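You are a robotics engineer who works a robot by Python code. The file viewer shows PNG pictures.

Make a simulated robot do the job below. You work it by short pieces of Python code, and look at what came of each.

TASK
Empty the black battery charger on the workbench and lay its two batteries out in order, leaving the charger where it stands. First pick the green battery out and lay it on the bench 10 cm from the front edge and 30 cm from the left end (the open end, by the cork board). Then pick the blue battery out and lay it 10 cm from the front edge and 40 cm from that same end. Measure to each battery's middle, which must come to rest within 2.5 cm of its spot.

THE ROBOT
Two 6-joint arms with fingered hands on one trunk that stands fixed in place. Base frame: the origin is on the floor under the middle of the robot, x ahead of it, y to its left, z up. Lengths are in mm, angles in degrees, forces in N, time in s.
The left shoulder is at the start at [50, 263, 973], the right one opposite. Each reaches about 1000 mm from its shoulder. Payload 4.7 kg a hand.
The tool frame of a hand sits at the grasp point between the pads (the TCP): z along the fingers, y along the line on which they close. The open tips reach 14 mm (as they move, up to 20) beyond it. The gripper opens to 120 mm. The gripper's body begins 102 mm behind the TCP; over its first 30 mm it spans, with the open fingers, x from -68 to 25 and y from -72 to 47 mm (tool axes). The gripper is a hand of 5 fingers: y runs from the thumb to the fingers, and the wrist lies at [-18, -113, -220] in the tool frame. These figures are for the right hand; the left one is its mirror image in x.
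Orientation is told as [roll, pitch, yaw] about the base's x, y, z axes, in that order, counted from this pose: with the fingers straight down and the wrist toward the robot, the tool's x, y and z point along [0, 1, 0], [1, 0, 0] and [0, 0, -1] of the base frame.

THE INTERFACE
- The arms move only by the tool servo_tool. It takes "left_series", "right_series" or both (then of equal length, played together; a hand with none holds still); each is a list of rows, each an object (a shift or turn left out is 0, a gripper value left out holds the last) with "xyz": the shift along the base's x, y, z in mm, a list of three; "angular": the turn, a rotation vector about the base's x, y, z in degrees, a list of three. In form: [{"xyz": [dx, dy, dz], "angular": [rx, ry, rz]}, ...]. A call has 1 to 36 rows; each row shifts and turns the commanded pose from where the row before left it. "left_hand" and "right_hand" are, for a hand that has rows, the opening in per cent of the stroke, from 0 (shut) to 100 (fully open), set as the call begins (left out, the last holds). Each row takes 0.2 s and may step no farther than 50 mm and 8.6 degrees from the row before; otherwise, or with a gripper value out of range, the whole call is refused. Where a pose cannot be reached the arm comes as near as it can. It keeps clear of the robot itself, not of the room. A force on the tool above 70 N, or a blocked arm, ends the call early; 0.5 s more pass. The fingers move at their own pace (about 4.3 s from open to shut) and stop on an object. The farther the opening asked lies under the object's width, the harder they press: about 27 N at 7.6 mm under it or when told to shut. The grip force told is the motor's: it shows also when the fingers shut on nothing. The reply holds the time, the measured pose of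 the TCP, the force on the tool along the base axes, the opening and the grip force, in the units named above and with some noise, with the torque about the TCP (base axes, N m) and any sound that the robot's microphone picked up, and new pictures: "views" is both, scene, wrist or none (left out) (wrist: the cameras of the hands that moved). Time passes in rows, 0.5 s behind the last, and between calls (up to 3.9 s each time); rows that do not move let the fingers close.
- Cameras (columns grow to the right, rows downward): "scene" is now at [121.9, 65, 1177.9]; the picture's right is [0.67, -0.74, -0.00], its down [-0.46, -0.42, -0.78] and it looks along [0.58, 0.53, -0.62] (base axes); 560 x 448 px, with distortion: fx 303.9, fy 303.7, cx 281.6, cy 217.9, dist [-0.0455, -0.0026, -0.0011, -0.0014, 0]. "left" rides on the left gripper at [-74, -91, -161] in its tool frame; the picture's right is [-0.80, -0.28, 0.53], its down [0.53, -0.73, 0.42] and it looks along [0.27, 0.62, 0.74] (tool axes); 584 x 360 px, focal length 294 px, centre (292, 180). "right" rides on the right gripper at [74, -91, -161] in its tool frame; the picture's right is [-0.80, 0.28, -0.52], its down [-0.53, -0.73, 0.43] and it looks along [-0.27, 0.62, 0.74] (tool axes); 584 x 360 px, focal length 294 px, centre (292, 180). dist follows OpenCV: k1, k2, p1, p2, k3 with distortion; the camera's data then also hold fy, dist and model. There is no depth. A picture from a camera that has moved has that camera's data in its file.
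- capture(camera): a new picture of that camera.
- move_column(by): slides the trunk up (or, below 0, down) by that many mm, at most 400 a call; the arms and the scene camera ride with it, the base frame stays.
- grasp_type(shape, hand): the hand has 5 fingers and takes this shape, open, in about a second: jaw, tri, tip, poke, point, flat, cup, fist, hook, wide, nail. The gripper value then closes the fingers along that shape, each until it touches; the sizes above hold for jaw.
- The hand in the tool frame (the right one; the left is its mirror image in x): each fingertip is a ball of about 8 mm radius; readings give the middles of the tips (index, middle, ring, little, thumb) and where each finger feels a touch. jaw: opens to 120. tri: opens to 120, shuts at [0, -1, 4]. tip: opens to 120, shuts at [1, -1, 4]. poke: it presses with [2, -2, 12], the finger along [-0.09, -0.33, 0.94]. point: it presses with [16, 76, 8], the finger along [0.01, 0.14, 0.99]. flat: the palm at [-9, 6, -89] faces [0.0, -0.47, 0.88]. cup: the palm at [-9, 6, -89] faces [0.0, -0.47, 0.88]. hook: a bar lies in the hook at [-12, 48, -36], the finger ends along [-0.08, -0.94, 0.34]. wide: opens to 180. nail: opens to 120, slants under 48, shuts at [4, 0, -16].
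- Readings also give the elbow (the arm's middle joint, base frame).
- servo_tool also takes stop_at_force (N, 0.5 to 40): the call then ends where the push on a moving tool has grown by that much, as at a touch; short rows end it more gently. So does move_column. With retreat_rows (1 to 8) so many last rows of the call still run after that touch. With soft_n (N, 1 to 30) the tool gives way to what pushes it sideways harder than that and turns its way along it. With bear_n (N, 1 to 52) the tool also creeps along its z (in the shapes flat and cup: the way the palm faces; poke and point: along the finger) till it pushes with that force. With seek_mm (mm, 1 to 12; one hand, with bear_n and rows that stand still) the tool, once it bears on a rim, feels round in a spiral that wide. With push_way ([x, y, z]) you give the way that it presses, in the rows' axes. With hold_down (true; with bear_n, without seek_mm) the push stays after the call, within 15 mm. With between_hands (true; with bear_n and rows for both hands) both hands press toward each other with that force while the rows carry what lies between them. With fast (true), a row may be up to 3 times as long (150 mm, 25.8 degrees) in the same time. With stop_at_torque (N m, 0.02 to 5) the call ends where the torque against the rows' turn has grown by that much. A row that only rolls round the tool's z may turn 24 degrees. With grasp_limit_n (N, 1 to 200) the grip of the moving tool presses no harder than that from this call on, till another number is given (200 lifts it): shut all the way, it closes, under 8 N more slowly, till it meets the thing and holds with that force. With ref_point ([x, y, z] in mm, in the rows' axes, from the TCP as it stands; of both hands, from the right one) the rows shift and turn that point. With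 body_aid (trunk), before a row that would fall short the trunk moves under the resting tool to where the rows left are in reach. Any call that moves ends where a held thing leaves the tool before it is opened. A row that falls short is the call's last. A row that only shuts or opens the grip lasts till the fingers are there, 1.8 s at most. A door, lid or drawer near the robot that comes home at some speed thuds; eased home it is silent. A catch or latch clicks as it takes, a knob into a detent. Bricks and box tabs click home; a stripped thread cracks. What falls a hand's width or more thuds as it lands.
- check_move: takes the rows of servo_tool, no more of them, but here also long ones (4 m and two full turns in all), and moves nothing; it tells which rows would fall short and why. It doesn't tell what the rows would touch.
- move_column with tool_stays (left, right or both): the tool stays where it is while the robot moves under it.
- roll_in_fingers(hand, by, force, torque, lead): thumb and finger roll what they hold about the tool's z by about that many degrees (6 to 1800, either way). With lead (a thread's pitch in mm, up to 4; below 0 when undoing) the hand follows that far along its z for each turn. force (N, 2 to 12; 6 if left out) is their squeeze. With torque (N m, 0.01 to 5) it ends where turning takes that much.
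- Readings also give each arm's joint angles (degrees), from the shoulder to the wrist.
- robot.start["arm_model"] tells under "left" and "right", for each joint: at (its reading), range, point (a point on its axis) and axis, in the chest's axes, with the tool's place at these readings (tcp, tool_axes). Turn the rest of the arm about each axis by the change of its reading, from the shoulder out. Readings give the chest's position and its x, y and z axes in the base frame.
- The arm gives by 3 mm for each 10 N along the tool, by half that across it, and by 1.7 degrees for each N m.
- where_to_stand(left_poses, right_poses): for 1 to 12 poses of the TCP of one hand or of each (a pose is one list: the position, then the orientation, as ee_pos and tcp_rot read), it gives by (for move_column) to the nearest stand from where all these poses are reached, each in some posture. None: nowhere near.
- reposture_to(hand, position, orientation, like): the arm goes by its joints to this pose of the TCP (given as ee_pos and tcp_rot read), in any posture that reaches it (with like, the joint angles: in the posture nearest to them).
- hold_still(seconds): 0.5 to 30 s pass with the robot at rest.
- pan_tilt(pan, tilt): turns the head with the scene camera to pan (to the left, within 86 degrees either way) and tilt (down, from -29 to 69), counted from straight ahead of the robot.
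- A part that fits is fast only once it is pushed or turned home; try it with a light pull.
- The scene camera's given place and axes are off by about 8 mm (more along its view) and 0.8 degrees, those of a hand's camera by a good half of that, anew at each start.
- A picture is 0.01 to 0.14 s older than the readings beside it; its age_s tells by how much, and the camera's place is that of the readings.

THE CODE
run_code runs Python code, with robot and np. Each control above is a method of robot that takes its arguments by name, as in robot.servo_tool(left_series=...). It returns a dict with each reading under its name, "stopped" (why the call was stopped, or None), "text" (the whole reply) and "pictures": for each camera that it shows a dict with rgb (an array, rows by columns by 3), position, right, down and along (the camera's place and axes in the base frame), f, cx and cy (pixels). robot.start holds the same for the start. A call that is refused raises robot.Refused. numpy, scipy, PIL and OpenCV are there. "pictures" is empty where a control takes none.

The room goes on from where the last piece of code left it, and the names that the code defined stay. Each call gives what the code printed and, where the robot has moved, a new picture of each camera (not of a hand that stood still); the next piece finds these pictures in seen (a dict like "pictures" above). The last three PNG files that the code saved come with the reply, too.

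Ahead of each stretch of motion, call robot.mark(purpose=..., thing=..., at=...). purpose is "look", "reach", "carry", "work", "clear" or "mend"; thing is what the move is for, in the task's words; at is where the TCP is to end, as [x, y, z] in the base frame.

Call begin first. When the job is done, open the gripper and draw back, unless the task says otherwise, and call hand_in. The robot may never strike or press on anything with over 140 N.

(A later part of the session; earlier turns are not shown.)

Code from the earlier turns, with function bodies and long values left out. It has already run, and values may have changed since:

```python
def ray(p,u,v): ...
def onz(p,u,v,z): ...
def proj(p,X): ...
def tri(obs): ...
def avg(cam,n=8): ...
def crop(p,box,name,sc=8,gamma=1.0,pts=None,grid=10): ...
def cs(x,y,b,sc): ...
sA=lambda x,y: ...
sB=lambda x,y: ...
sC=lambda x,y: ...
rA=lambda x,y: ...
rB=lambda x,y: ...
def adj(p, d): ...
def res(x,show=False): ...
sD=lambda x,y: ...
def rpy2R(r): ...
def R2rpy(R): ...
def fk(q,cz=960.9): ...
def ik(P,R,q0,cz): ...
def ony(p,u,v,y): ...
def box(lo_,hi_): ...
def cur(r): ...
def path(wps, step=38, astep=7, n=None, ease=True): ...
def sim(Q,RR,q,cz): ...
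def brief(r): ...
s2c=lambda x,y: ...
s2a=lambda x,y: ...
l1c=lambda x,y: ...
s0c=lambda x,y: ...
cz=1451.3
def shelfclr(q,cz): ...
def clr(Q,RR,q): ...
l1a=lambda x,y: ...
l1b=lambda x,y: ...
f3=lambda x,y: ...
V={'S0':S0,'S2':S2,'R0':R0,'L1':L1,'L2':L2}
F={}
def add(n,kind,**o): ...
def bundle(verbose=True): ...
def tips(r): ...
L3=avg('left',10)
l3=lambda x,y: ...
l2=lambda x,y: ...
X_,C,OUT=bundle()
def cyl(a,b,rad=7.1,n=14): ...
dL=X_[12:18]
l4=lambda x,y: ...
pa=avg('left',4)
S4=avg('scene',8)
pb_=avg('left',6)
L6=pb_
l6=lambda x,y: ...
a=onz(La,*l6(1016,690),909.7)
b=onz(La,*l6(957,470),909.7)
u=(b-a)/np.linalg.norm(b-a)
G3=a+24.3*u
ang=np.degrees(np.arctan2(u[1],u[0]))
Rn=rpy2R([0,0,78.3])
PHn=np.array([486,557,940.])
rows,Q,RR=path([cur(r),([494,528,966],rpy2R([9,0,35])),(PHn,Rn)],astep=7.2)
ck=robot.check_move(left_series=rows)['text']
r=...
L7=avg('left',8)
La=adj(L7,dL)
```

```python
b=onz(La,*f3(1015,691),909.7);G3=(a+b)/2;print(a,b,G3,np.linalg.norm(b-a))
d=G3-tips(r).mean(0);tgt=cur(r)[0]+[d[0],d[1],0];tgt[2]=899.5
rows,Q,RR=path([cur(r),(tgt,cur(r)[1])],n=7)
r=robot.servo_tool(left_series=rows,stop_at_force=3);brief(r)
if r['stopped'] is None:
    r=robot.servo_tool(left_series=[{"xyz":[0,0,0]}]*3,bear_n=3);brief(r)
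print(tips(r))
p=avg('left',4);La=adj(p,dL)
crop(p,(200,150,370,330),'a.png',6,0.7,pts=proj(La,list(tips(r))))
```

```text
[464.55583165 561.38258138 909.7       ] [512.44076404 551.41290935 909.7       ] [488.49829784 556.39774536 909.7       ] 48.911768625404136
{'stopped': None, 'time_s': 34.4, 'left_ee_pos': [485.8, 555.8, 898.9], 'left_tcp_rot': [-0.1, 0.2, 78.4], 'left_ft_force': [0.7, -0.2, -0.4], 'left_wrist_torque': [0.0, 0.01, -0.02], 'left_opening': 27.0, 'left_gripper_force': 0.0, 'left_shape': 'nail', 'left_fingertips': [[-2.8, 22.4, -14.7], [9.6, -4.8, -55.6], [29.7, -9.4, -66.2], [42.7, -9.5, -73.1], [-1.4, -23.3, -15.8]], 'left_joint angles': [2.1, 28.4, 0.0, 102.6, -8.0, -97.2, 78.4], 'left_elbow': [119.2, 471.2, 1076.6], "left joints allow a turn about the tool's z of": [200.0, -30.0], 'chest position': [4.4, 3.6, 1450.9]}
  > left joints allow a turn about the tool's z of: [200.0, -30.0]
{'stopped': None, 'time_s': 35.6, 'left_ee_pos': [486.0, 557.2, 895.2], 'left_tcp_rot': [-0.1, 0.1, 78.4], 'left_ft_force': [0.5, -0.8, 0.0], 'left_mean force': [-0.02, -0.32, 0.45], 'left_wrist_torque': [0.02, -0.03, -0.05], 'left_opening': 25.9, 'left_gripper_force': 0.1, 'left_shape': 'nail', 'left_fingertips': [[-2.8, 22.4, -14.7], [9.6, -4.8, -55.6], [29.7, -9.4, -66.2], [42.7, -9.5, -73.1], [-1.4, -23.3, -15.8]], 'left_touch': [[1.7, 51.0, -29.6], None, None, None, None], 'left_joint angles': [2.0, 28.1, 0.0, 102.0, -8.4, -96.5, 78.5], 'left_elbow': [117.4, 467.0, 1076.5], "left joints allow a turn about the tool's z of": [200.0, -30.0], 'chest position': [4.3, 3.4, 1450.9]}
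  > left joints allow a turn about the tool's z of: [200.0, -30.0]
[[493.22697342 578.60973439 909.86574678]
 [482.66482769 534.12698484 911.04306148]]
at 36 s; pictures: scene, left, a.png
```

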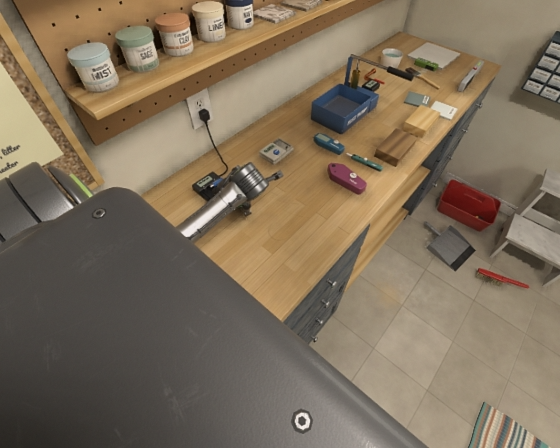

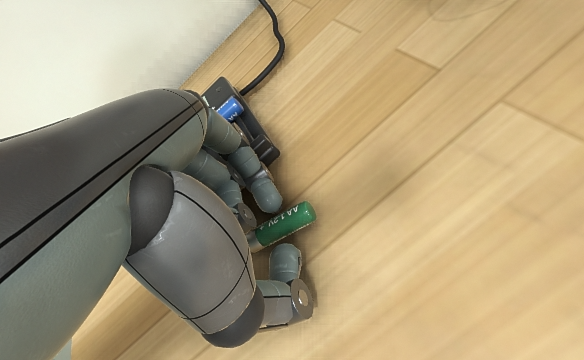

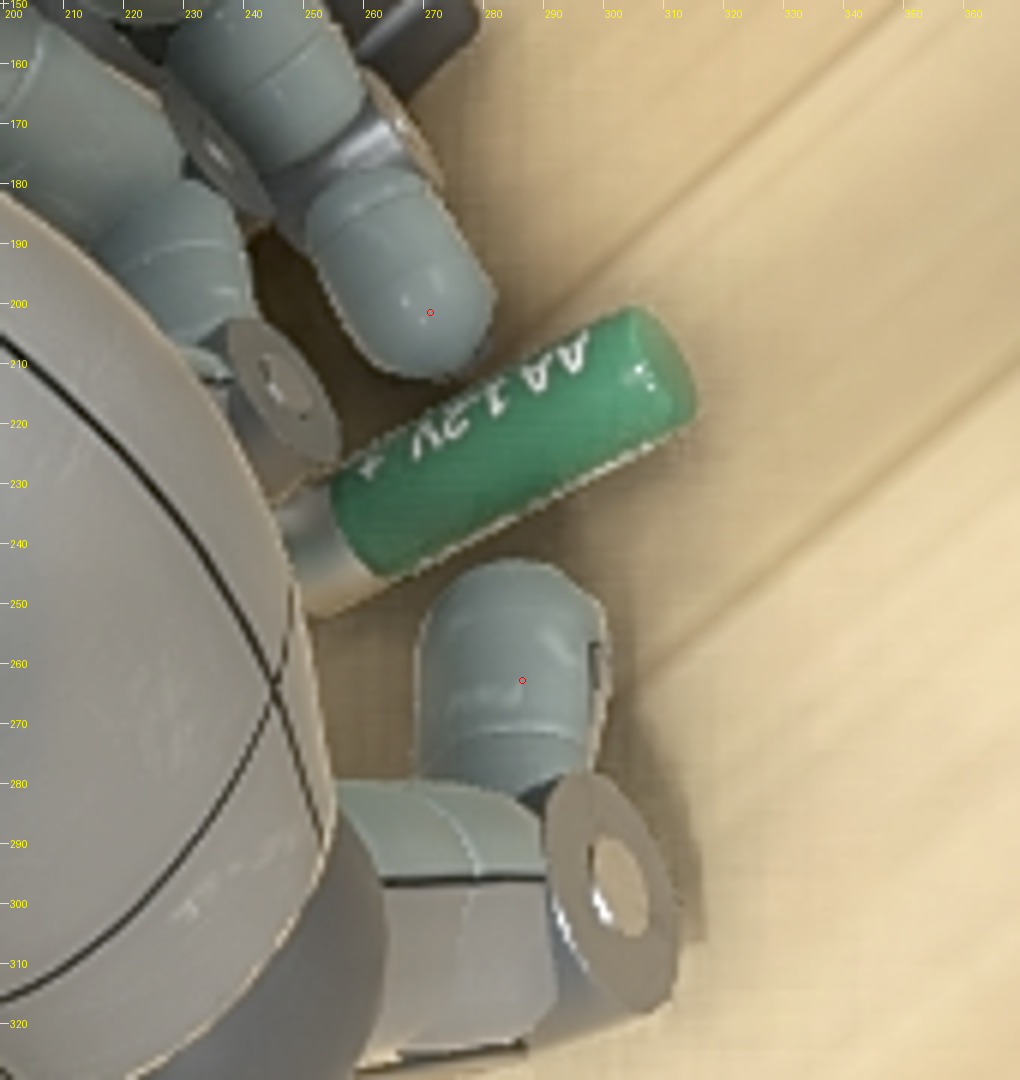

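```python
r=robot.servo_tool(left_series=[{"xyz":[0,0,0]}]*3,bear_n=3);brief(r)
r=robot.servo_tool(left_series=[{"xyz":[0,0,0]}]*6,bear_n=3,left_hand=0,grasp_limit_n=5);brief(r)
zclose=cur(r)[0][2]
p=avg('left',4);crop(p,(200,150,370,330),'a.png',5,0.7)
if r['left_opening']>8 and r['left_opening']<17:
    r=robot.servo_tool(left_series=[{"xyz":[0,0,z]} for z in(5,8,8)]);brief(r)
    p=avg('left',4);crop(p,(200,150,370,330),'b.png',5,0.7)
```

```text
{'stopped': None, 'time_s': 36.6, 'left_ee_pos': [487.2, 557.5, 891.8], 'left_tcp_rot': [-0.2, -0.1, 78.4], 'left_ft_force': [-0.6, 0.3, 1.5], 'left_mean force': [0.15, -0.68, 0.73], 'left_wrist_torque': [0.09, -0.03, 0.02], 'left_opening': 27.0, 'left_gripper_force': 0.1, 'left_shape': 'nail', 'left_fingertips': [[-2.8, 22.4, -14.7], [9.6, -4.8, -55.6], [29.7, -9.4, -66.2], [42.7, -9.5, -73.1], [-1.4, -23.3, -15.8]], 'left_touch': [[2.1, 51.5, -31.3], None, None, None, None], 'left_joint angles': [1.9, 27.9, 0.0, 101.7, -8.6, -96.2, 78.5], 'left_elbow': [117.7, 466.5, 1077.3], "left joints allow a turn about the tool's z of": [210.0, -30.0], 'chest position': [5.3, 2.7, 1451.1]}
  > left joints allow a turn about the tool's z of: [210.0, -30.0]
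{'stopped': None, 'time_s': 39.6, 'left_ee_pos': [487.5, 557.7, 891.3], 'left_tcp_rot': [-0.3, 0.0, 78.4], 'left_ft_force': [0.4, -0.5, 2.6], 'left_mean force': [-0.01, -0.22, 3.17], 'left_wrist_torque': [0.01, -0.04, 0.01], 'left_opening': 9.2, 'left_gripper_force': 5.2, 'left_shape': 'nail', 'left_fingertips': [[-4.2, 11.0, -15.8], [10.3, -2.9, -68.1], [28.6, -6.3, -76.7], [44.5, -8.0, -81.8], [-2.5, -16.0, -17.1]], 'left_touch': [[-5.1, 8.2, -11.9], None, None, None, [-3.0, -7.5, -17.6]], 'left_joint angles': [1.9, 27.9, 0.0, 101.6, -8.6, -96.0, 78.5], 'left_elbow': [117.7, 466.5, 1077.3], "left joints allow a turn about the tool's z of": [210.0, -30.0], 'chest position': [5.2, 2.6, 1451.1]}
  > left joints allow a turn about the tool's z of: [210.0, -30.0]
{'stopped': None, 'time_s': 40.7, 'left_ee_pos': [485.4, 557.3, 911.9], 'left_tcp_rot': [-0.2, 0.0, 78.4], 'left_ft_force': [-0.1, -0.2, 0.2], 'left_wrist_torque': [0.02, 0.03, 0.0], 'left_opening': 8.4, 'left_gripper_force': 5.1, 'left_shape': 'nail', 'left_fingertips': [[-4.2, 11.0, -15.8], [10.3, -2.9, -68.1], [28.6, -6.3, -76.7], [44.5, -8.0, -81.8], [-2.5, -16.0, -17.1]], 'left_touch': [[-3.5, 5.0, -15.4], None, None, None, [-3.2, -8.2, -16.7]], 'left_joint angles': [2.2, 29.2, 0.0, 104.5, -7.3, -99.3, 78.4], 'left_elbow': [118.3, 474.0, 1082.6], "left joints allow a turn about the tool's z of": [200.0, -30.0], 'chest position': [5.5, 3.0, 1451.1]}
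  > left joints allow a turn about the tool's z of: [200.0, -30.0]
at 41 s; pictures: scene, left, a.png, b.png
```

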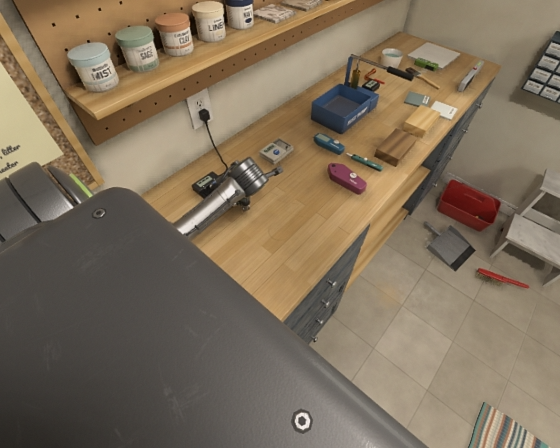

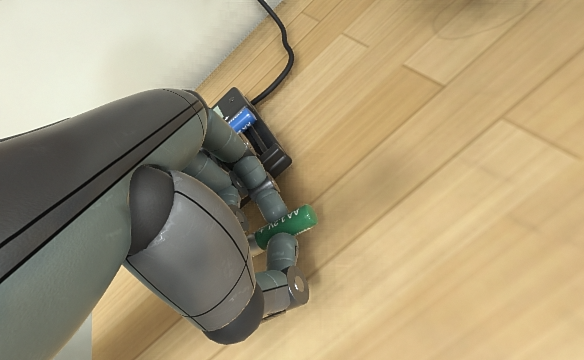

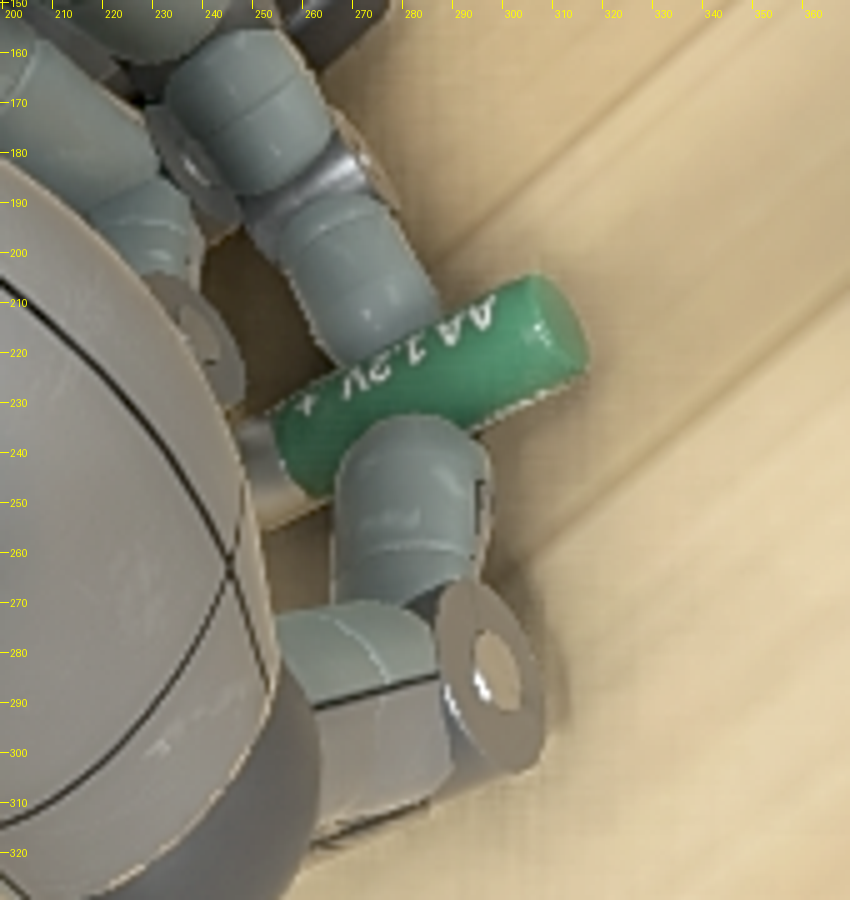

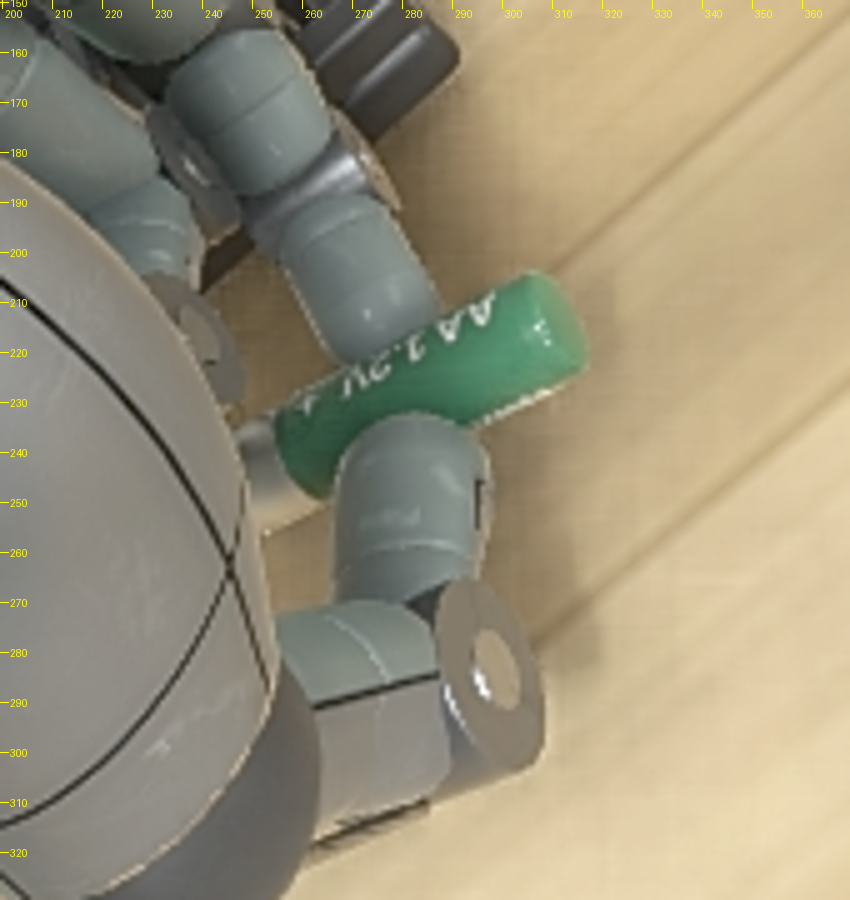

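```python
RP=rpy2R([0,0,50]);PP=np.array([560,320,0.])-RP@np.array([-2,-2,0]);PP[2]=898
rows,Q,RR=path([cur(r),([525,430,914],rpy2R([0,0,63])),(PP,RP)],step=24)
ck=robot.check_move(left_series=rows)['text'];print(len(rows),ck)
if ck.startswith('every row'):
    robot.mark(purpose="carry",thing="green battery",at=[float(PP[0]),float(PP[1]),892])
    r=robot.servo_tool(left_series=rows);brief(r)
    if r['stopped'] is None:
        r=robot.servo_tool(left_series=[{"xyz":[0,0,-z]} for z in(2,1.5,1.2,1.2,1,1,1,1)],stop_at_force=2.5);brief(r)
p=avg('left',8);L8=p;rL8=r;La=adj(p,dL)
crop(p,(200,150,370,330),'b.png',5,0.7);print(tips(r))
```

```text
14 every row is in reach
left fingertips at the last pose, as now bent (base frame): [[571.0, 329.0, 914.0], [552.0, 327.0, 967.0], [535.0, 337.0, 975.0], [523.0, 345.0, 981.0], [553.0, 309.0, 916.0]]
{'stopped': None, 'time_s': 43.9, 'left_ee_pos': [560.8, 322.8, 899.2], 'left_tcp_rot': [0.3, 0.0, 50.2], 'left_ft_force': [0.2, 0.1, -0.6], 'left_wrist_torque': [0.02, 0.0, 0.02], 'left_opening': 7.4, 'left_gripper_force': 4.5, 'left_shape': 'nail', 'left_fingertips': [[-4.2, 11.0, -15.8], [10.3, -2.9, -68.1], [30.2, -6.4, -75.0], [44.5, -8.0, -81.8], [-3.1, -15.6, -16.4]], 'left_touch': [[-3.8, 4.8, -14.9], None, None, None, [-3.5, -9.0, -16.0]], 'left_joint angles': [7.3, -1.1, 0.0, 104.8, -29.6, -87.3, 47.0], 'left_elbow': [156.3, 252.8, 1031.9], "left joints allow a turn about the tool's z of": [170.0, -50.0], 'chest position': [6.0, 2.4, 1451.1]}
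  > left joints allow a turn about the tool's z of: [170.0, -50.0]
{'stopped': "stopped in row 8 (left hand): the force on the tool changed by as much as was asked; the commanded pose now lies on the row's line, as far along as the tool got", 'time_s': 45.9, 'left_ee_pos': [561.9, 323.7, 893.4], 'left_tcp_rot': [0.2, 0.0, 50.2], 'left_ft_force': [0.0, 0.5, 1.3], 'left_wrist_torque': [-0.01, -0.03, 0.0], 'left_opening': 9.5, 'left_gripper_force': 4.6, 'left_shape': 'nail', 'left_fingertips': [[-4.0, 11.5, -16.3], [10.3, -2.9, -68.1], [30.2, -6.4, -75.0], [44.5, -8.0, -81.8], [-3.7, -15.9, -17.0]], 'left_touch': [[-3.8, 5.9, -14.6], None, None, None, [-2.5, -8.5, -16.0]], 'left_joint angles': [7.1, -1.1, 0.0, 103.8, -29.5, -86.2, 47.6], 'left_elbow': [152.9, 256.3, 1031.1], "left joints allow a turn about the tool's z of": [170.0, -50.0], 'chest position': [5.8, 2.4, 1451.1]}
  > left joints allow a turn about the tool's z of: [170.0, -50.0]
  > stopped in row 8 (left hand): the force on the tool changed by as much as was asked; the commanded pose now lies on the row's line, as far along as the tool got
[[572.37809042 329.93841661 909.68593809]
 [554.61047827 309.07791572 910.38698102]]
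at 46 s; pictures: scene, left, b.png
```

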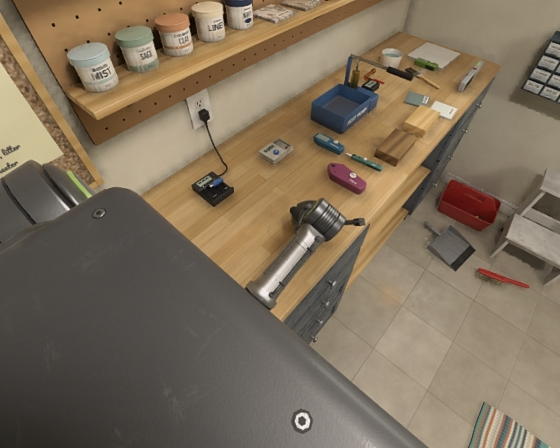

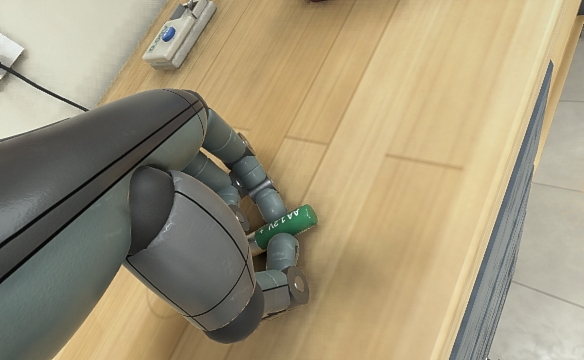

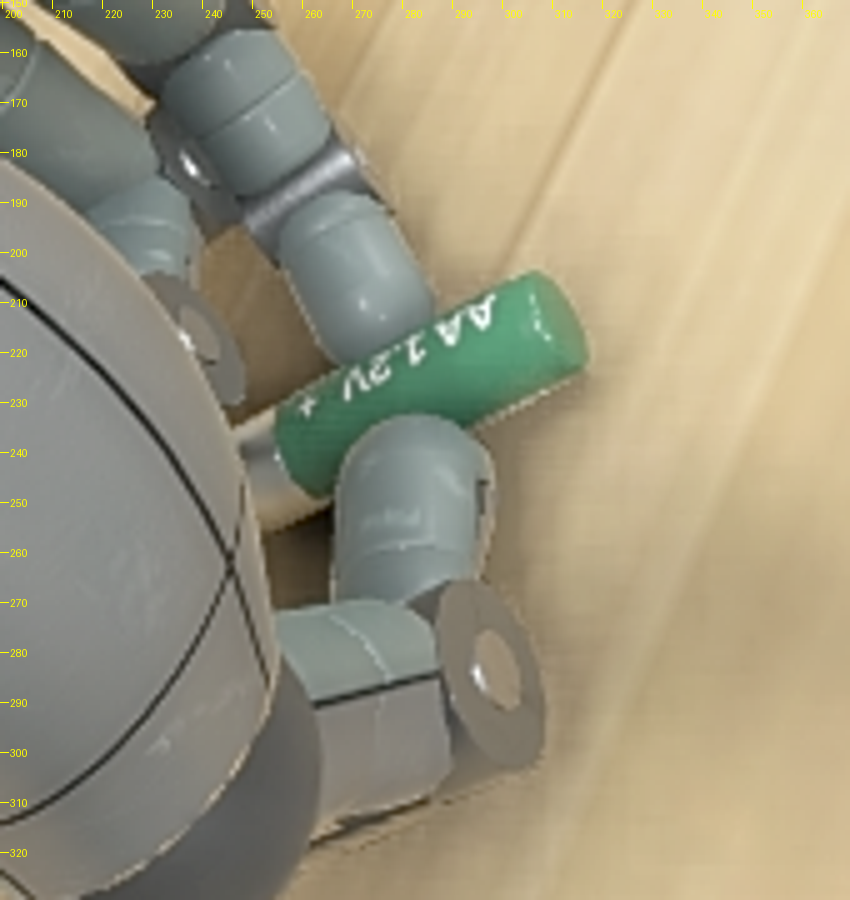

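```python
print('front edge',[onz(La,*q,901).round(1) for q in[(559,0),(441,359)]],'J(o2)',onz(La,464,169,901).round(1),OUT['o2'][0].round(1))
robot.mark(purpose="clear",thing="green battery",at=[560,330,945])
r=robot.servo_tool(left_series=[{"xyz":[0,0,0]}]*3+[{"xyz":v} for v in([0,0,3],[0,0,8],[0,0,14],[-1,3,16],[-1,4,10])],left_hand=22);brief(r)
L9=avg('left',8);rL9=r
ks=['J1','J2','J3','J4','J5','J6','J7','J8','J9','tb','tc','pb','o2']
def vis(p): 
    return proj(p,[OUT[k][0] for k in ks if (OUT[k][0]-p['position'])@p['along']>20])
crop(L9,(0,0,584,360),'a.png',3,1.2,grid=20,pts=vis(adj(L9,dL)))
crop(L6,(0,0,584,360),'b.png',3,1.2,grid=20,pts=vis(adj(L6,dL)))
```

```text
front edge [array([738.9, 220.4, 901. ]), array([543.6, 218.2, 901. ])] J(o2) [630.3 235.1 901. ] [627.5 234.7 902.7]
{'stopped': None, 'time_s': 49.0, 'left_ee_pos': [558.5, 329.0, 943.4], 'left_tcp_rot': [0.2, 0.0, 50.2], 'left_ft_force': [-0.3, 0.4, -0.9], 'left_wrist_torque': [0.01, -0.02, 0.03], 'left_opening': 26.8, 'left_gripper_force': 0.1, 'left_shape': 'nail', 'left_fingertips': [[-2.7, 21.7, -14.4], [10.2, -5.2, -56.3], [29.0, -7.8, -66.5], [43.0, -9.8, -72.9], [-1.7, -23.4, -16.4]], 'left_joint angles': [9.0, 0.5, 0.0, 111.0, -28.2, -94.5, 44.2], 'left_elbow': [170.7, 265.5, 1033.3], "left joints allow a turn about the tool's z of": [160.0, -40.0], 'chest position': [5.9, 2.6, 1451.1]}
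  > left joints allow a turn about the tool's z of: [160.0, -40.0]
at 49 s; pictures: scene, left, a.png, b.png
```

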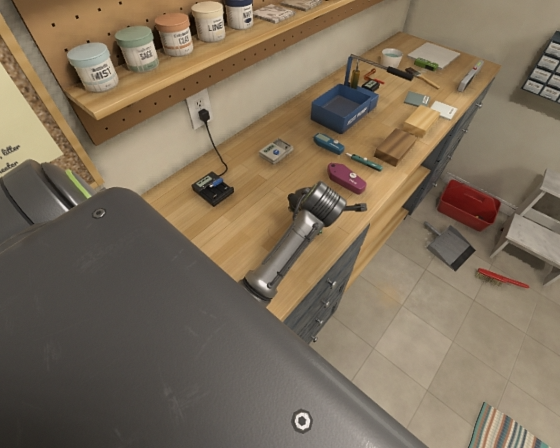

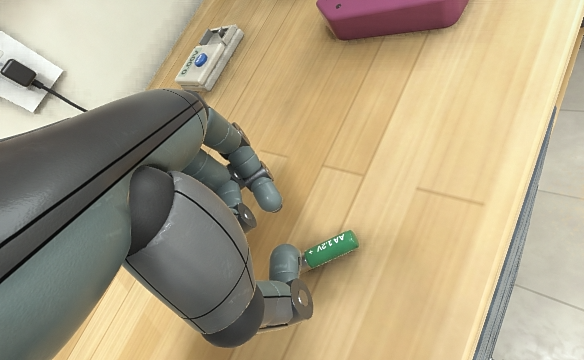

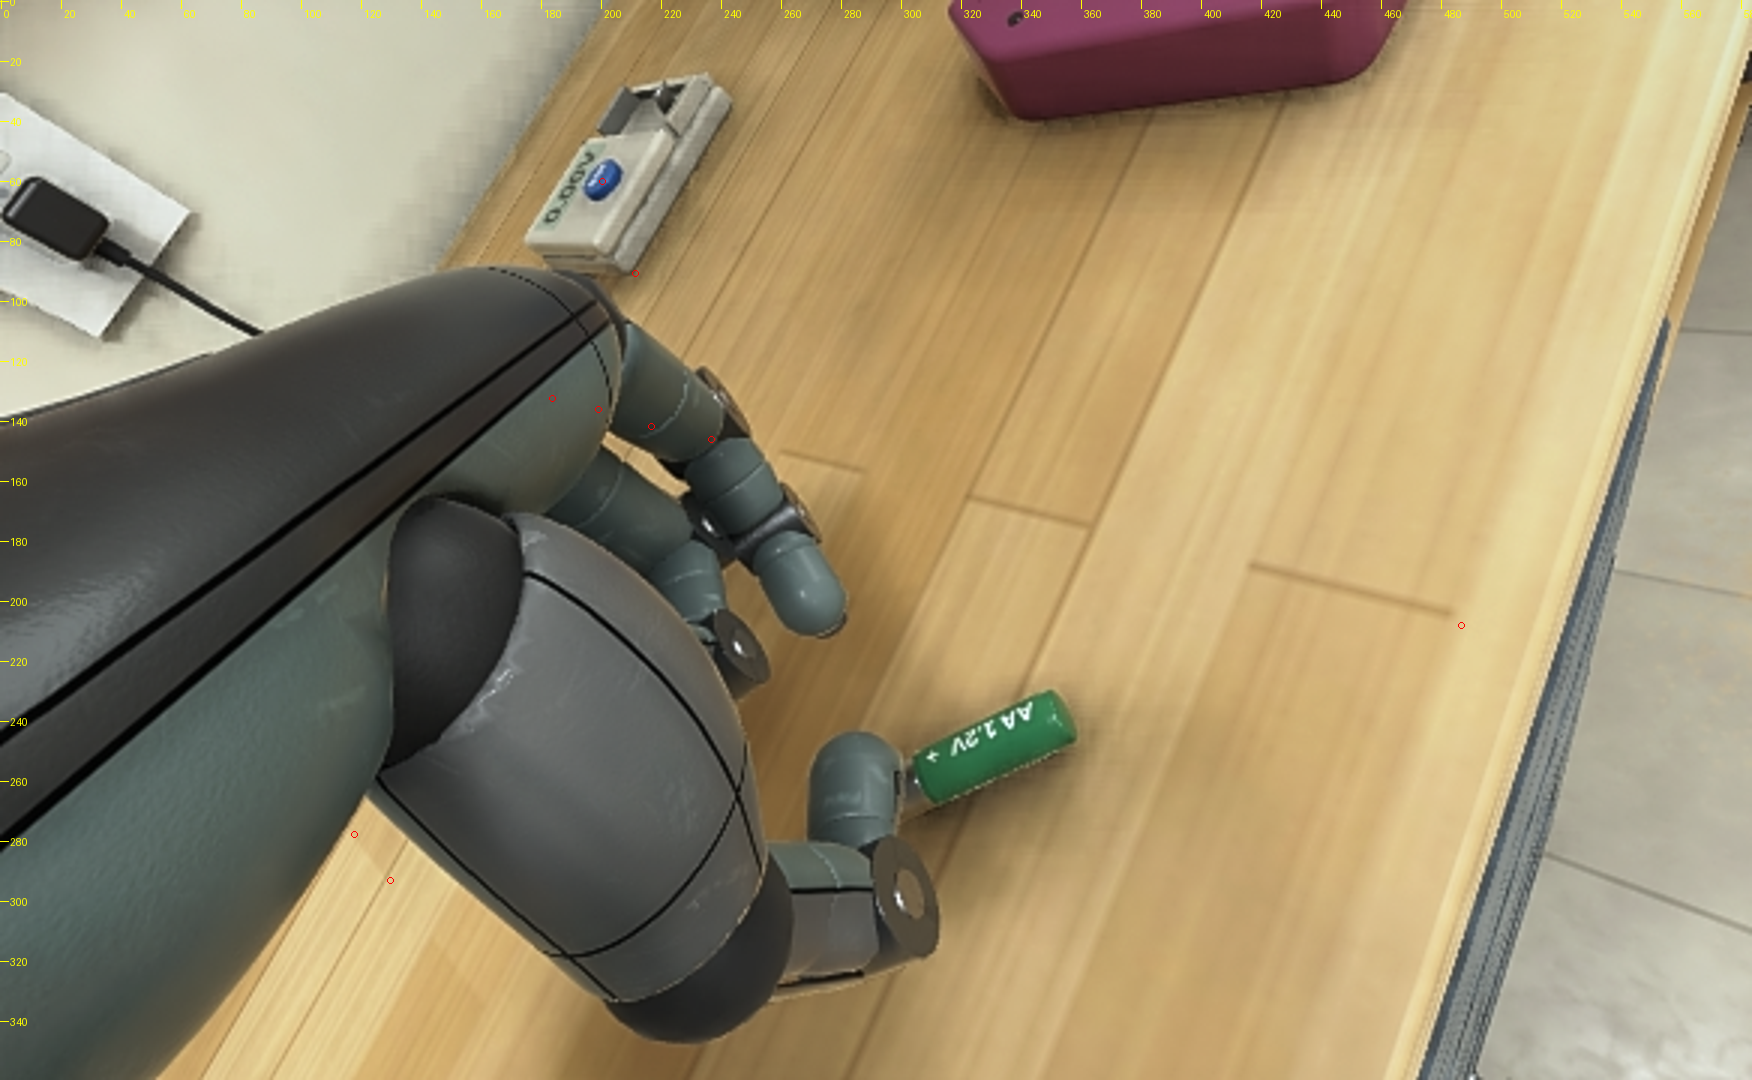

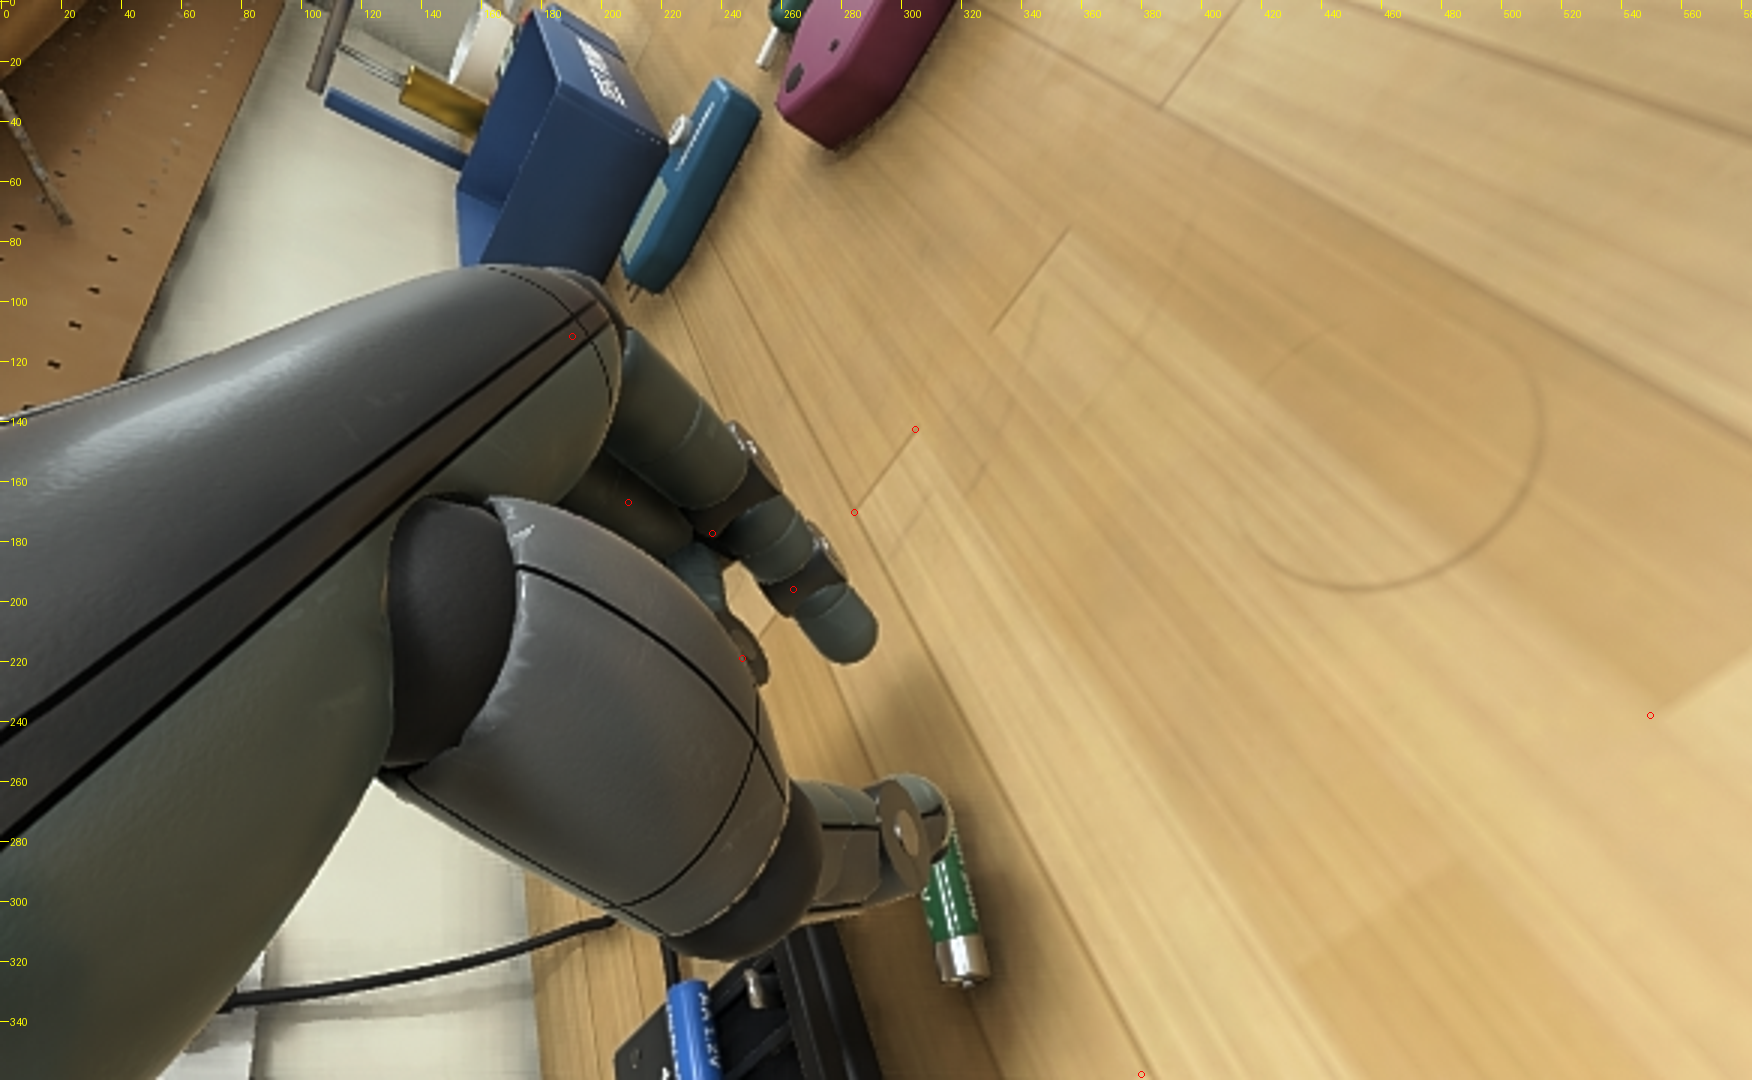

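```python
V.update(L6=L6,L7=L7,L9=L9)
add('K1','bench',L1=l1a(983,624),L9=f3(968,494),L6=f3(1160,107));add('K2','bench',L1=l1a(1166,665),L9=f3(1092,526))
add('K3','bench',L1=l1a(666,560),L9=f3(780,451),L6=f3(990,332),L2=f3(1154,90));add('K4','bench',L1=l1a(802,588),L9=f3(866,470),L6=f3(1071,228),L2=f3(1249,9))
for k,p in dict(J9=(1228,267),J6=(1347,335),J7=(1500,430),J8=(1705,549)).items(): add(k,'bench',L7=f3(*p))
for k,p in dict(J7=(856,512),J8=(917,428),J1=(1653,713)).items(): add(k,'bench',L6=f3(*p))
add('tb','free',L9=f3(602,179));add('o2','bench',L9=f3(1453,614));add('f11','free',L6=f3(678,129))
add('cp1','free',L3=l3(420,975),L1=l1c(391,301),S2=s2c(429,425));add('cp2','free',L3=l3(255,656),L1=l1c(610,203),S2=s2c(598,309))
add('ch','free',L1=l1c(312,372),S0=s0c(268,376))
X_,C,OUT=bundle();dL=X_[12:18];dS=X_[:6]
La=adj(L9,dL);e=onz(La,*f3(1061,716),908);m=onz(La,*f3(922,779),908);print('green at',e+(m-e)/np.linalg.norm(m-e)*25)
S5=avg('scene',10)
crop(S5,(178,159,248,215),'c.png',14,0.6,grid=5,pts=proj(adj(S5,dS),[OUT[k][0] for k in('FL','FR','b-','b+','cp1','cp2')]))
crop(L3,(250,200,320,295),'a.png',12,0.5,grid=5)
```

```text
[  1.91   3.92  -3.28  -0.53   0.61   0.41  -4.59  -1.79  -0.9   -0.18  -0.3    0.07   2.52   1.24   0.16  -0.51   0.15  -0.14 260.7  220.56 900.41   0.09
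 733.17 -44.23 306.28]
[1.71 1.43 2.47 0.11 0.13 0.13 2.09 1.6  1.9  0.16 0.16 0.17 0.97 0.74 1.57 0.11 0.11 0.13 1.4  1.37 1.36 0.15 2.52 2.54 1.  ]
[[ 0.16  0.06  0.13 -0.02 -0.02 -0.01]
 [-0.14 -0.   -0.15  0.01  0.03  0.02]
 [-0.15 -0.07 -0.02 -0.01 -0.02  0.01]
 [ 0.07 -0.02  0.44 -0.04 -0.03  0.02]
 [ 0.12 -0.78  0.13 -0.    0.06 -0.06]
 [ 0.11  0.26 -0.56  0.04  0.04  0.05]
 [-0.51  0.18  0.01 -0.03 -0.06 -0.03]
 [-0.39 -0.14  0.28  0.02 -0.06 -0.01]
 [ 0.74  0.46 -0.33 -0.01  0.06  0.02]]
J2 [426.5 363.8 900.4] {'S0': [-0.3, -0.4], 'L1': [-0.8, -0.1], 'S2': [1.5, 1.2]}
J3 [425.2 318.2 900.4] {'S0': [0.9, 0.2], 'L1': [-0.2, 0.8], 'S2': [-1.3, -1.1]}
J4 [426.5 531.4 900.4] {'S0': [1.5, -0.1], 'L1': [0.3, -0.2], 'L2': [-0.4, -0.1], 'L3': [0.7, 0.6]}
FL [437.1 618.1 900.4] {'S0': [0.2, 0.7], 'S2': [-0.0, 0.3], 'L1': [-0.3, 0.7], 'L2': [0.0, 0.2], 'L3': [-0.3, -0.3]}
FR [523.4 617.1 901.5] {'S0': [0.1, 0.2], 'S2': [0.1, 0.2], 'L1': [-0.2, -0.3]}
g- [431.8 650.  925.7] {'S0': [0.1, 0.2], 'S2': [0.2, 0.2], 'L1': [0.2, -0.1], 'L2': [-0.0, 0.4], 'L3': [-0.2, -0.2]}
g+ [479.3 639.4 925.2] {'S0': [-0.4, 0.1], 'S2': [-0.3, 0.2], 'L1': [-0.4, 0.3], 'L2': [0.2, 0.1], 'L3': [-0.3, -0.4]}
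b- [472.1 671.2 928.6] {'S0': [-0.4, 0.1], 'S2': [-0.2, 0.3], 'L1': [0.0, 0.3], 'L3': [-0.2, -0.2]}
b+ [523.7 670.7 924.6] {'S0': [-0.0, -0.2], 'S2': [-0.2, -0.2], 'L1': [0.1, 0.1], 'L3': [0.1, -0.0]}
cw [436.6 616.5 922.9] {'L3': [0.4, 0.6], 'L2': [-0.1, -0.7], 'L1': [0.4, -0.3]}
K3 [628.6 445.8 900.4] {'L1': [-1.3, -0.5], 'L9': [0.6, 0.1], 'L6': [0.2, -0.0], 'L2': [0.1, 0.1]}
cp1 [459.  689.1 927.1] {'L3': [0.1, 0.1], 'L1': [0.2, -0.0], 'S2': [0.1, -0.2]}
cp2 [503.5 689.1 927.5] {'L3': [0.1, 0.1], 'L1': [0.4, -0.1], 'S2': [-0.0, -0.3]}
ch [437.2 683.1 925.7] {'L1': [-0.0, -0.0], 'S0': [-0.0, 0.0]}
green at [560.38852104 322.38529007 908.        ]
at 49 s; pictures: c.png, a.png
```

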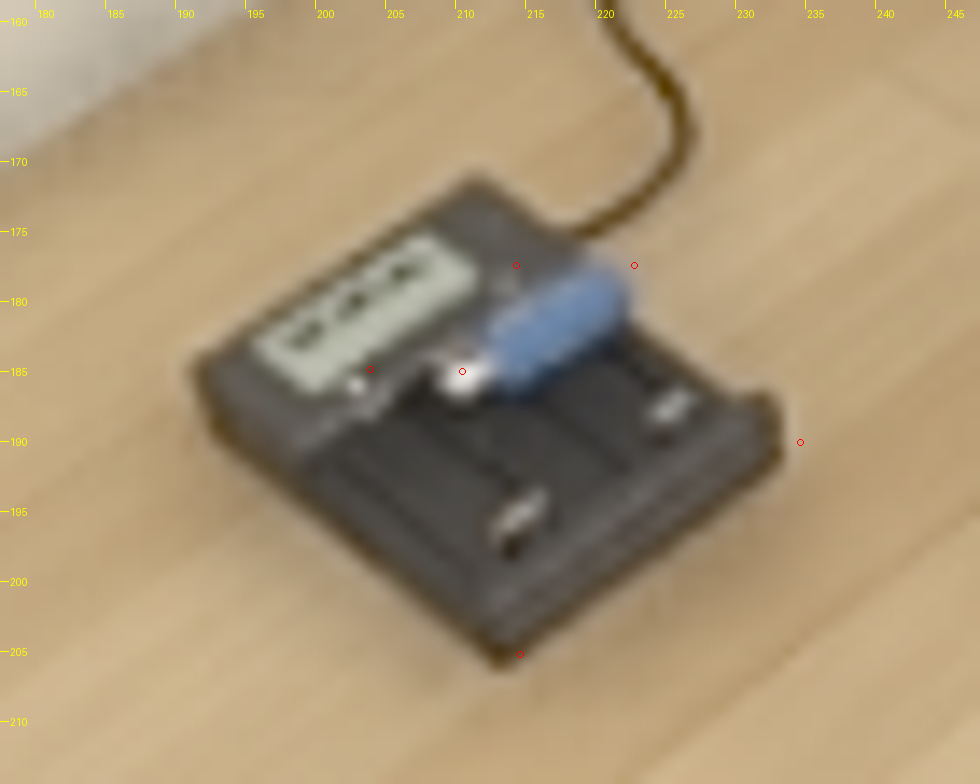

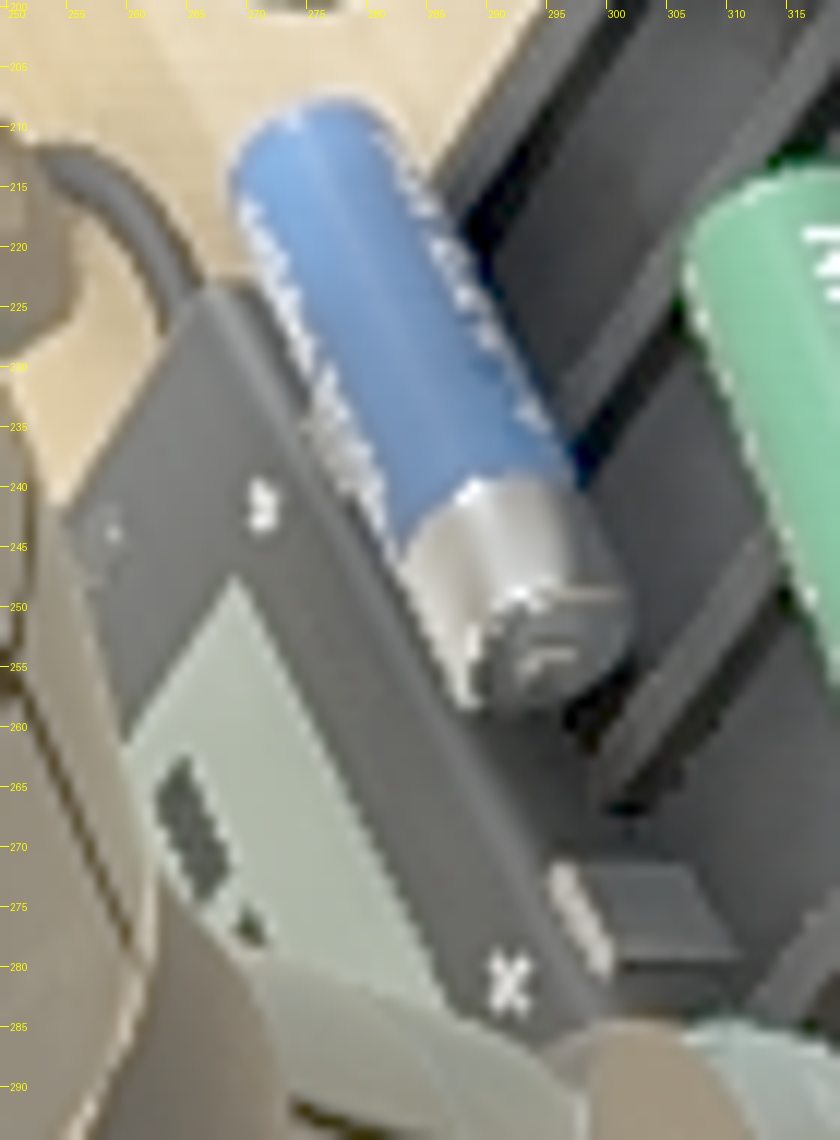

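```python
print([onz(C['L3'],*F[k][1]['L3'],925.4).round(1) for k in('b-','b+')])
RB=rpy2R([22,0,-4.5]);PHb=np.array([494,668,956.])
rows,Q,RR=path([cur(r),([525,500,972],rpy2R([12,0,20])),(PHb,RB)],step=38)
print(clr(Q,RR,r['left_joint angles']))
ck=robot.check_move(left_series=rows)['text'];print(len(rows),ck)
if ck.startswith('every row'):
    robot.mark(purpose="reach",thing="blue battery",at=[494,669,930])
    r=robot.grasp_type(shape="tip",hand="left")
    r=robot.servo_tool(left_series=rows,left_hand=51,grasp_limit_n=15);brief(r)
L10=avg('left',10);rL10=r;La=adj(L10,dL);print(tips(r))
crop(L10,(0,0,584,360),'b.png',3,1.0,grid=20,pts=vis(La))
crop(L10,(255,175,405,345),'a.png',8,0.6,pts=proj(La,list(tips(r))))
```

```text
[array([474.4, 673.6, 925.4]), array([522.8, 670.1, 925.4])]
[(425, 0), (414, 0), (389, 0), (358, 0), (327, 0), (298, 0), (268, 0), (237, 0), (206, 0), (179, 0), (154, 0), (135, 0), (123, 0), (119, 0)]
13 every row is in reach
left fingertips at the last pose, as now bent (base frame): [[516.0, 659.0, 969.0], [489.0, 657.0, 1012.0], [487.0, 671.0, 1028.0], [486.0, 682.0, 1040.0], [471.0, 663.0, 970.0]]
{'stopped': None, 'time_s': 53.1, 'left_ee_pos': [494.0, 669.4, 956.8], 'left_tcp_rot': [22.2, 0.1, -4.6], 'left_ft_force': [0.6, -0.5, 0.1], 'left_wrist_torque': [-0.01, 0.03, -0.03], 'left_opening': 61.0, 'left_gripper_force': 0.0, 'left_shape': 'tip', 'left_fingertips': [[-0.4, 39.8, 4.5], [9.6, -3.7, -56.1], [29.0, -7.8, -66.5], [43.0, -9.8, -72.9], [-0.5, -39.7, 4.3]], 'left_joint angles': [-9.0, 54.8, 0.0, 100.4, 30.3, -51.0, 2.7], 'left_elbow': [48.1, 616.3, 1202.7], "left joints allow a turn about the tool's z of": [120.0, -130.0], 'chest position': [5.1, 4.6, 1450.1]}
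  > left joints allow a turn about the tool's z of: [120.0, -130.0]
[[533.77088704 667.53434344 952.41298856]
 [454.51385745 673.74251401 952.69913198]]
at 53 s; pictures: scene, left, b.png, a.png
```

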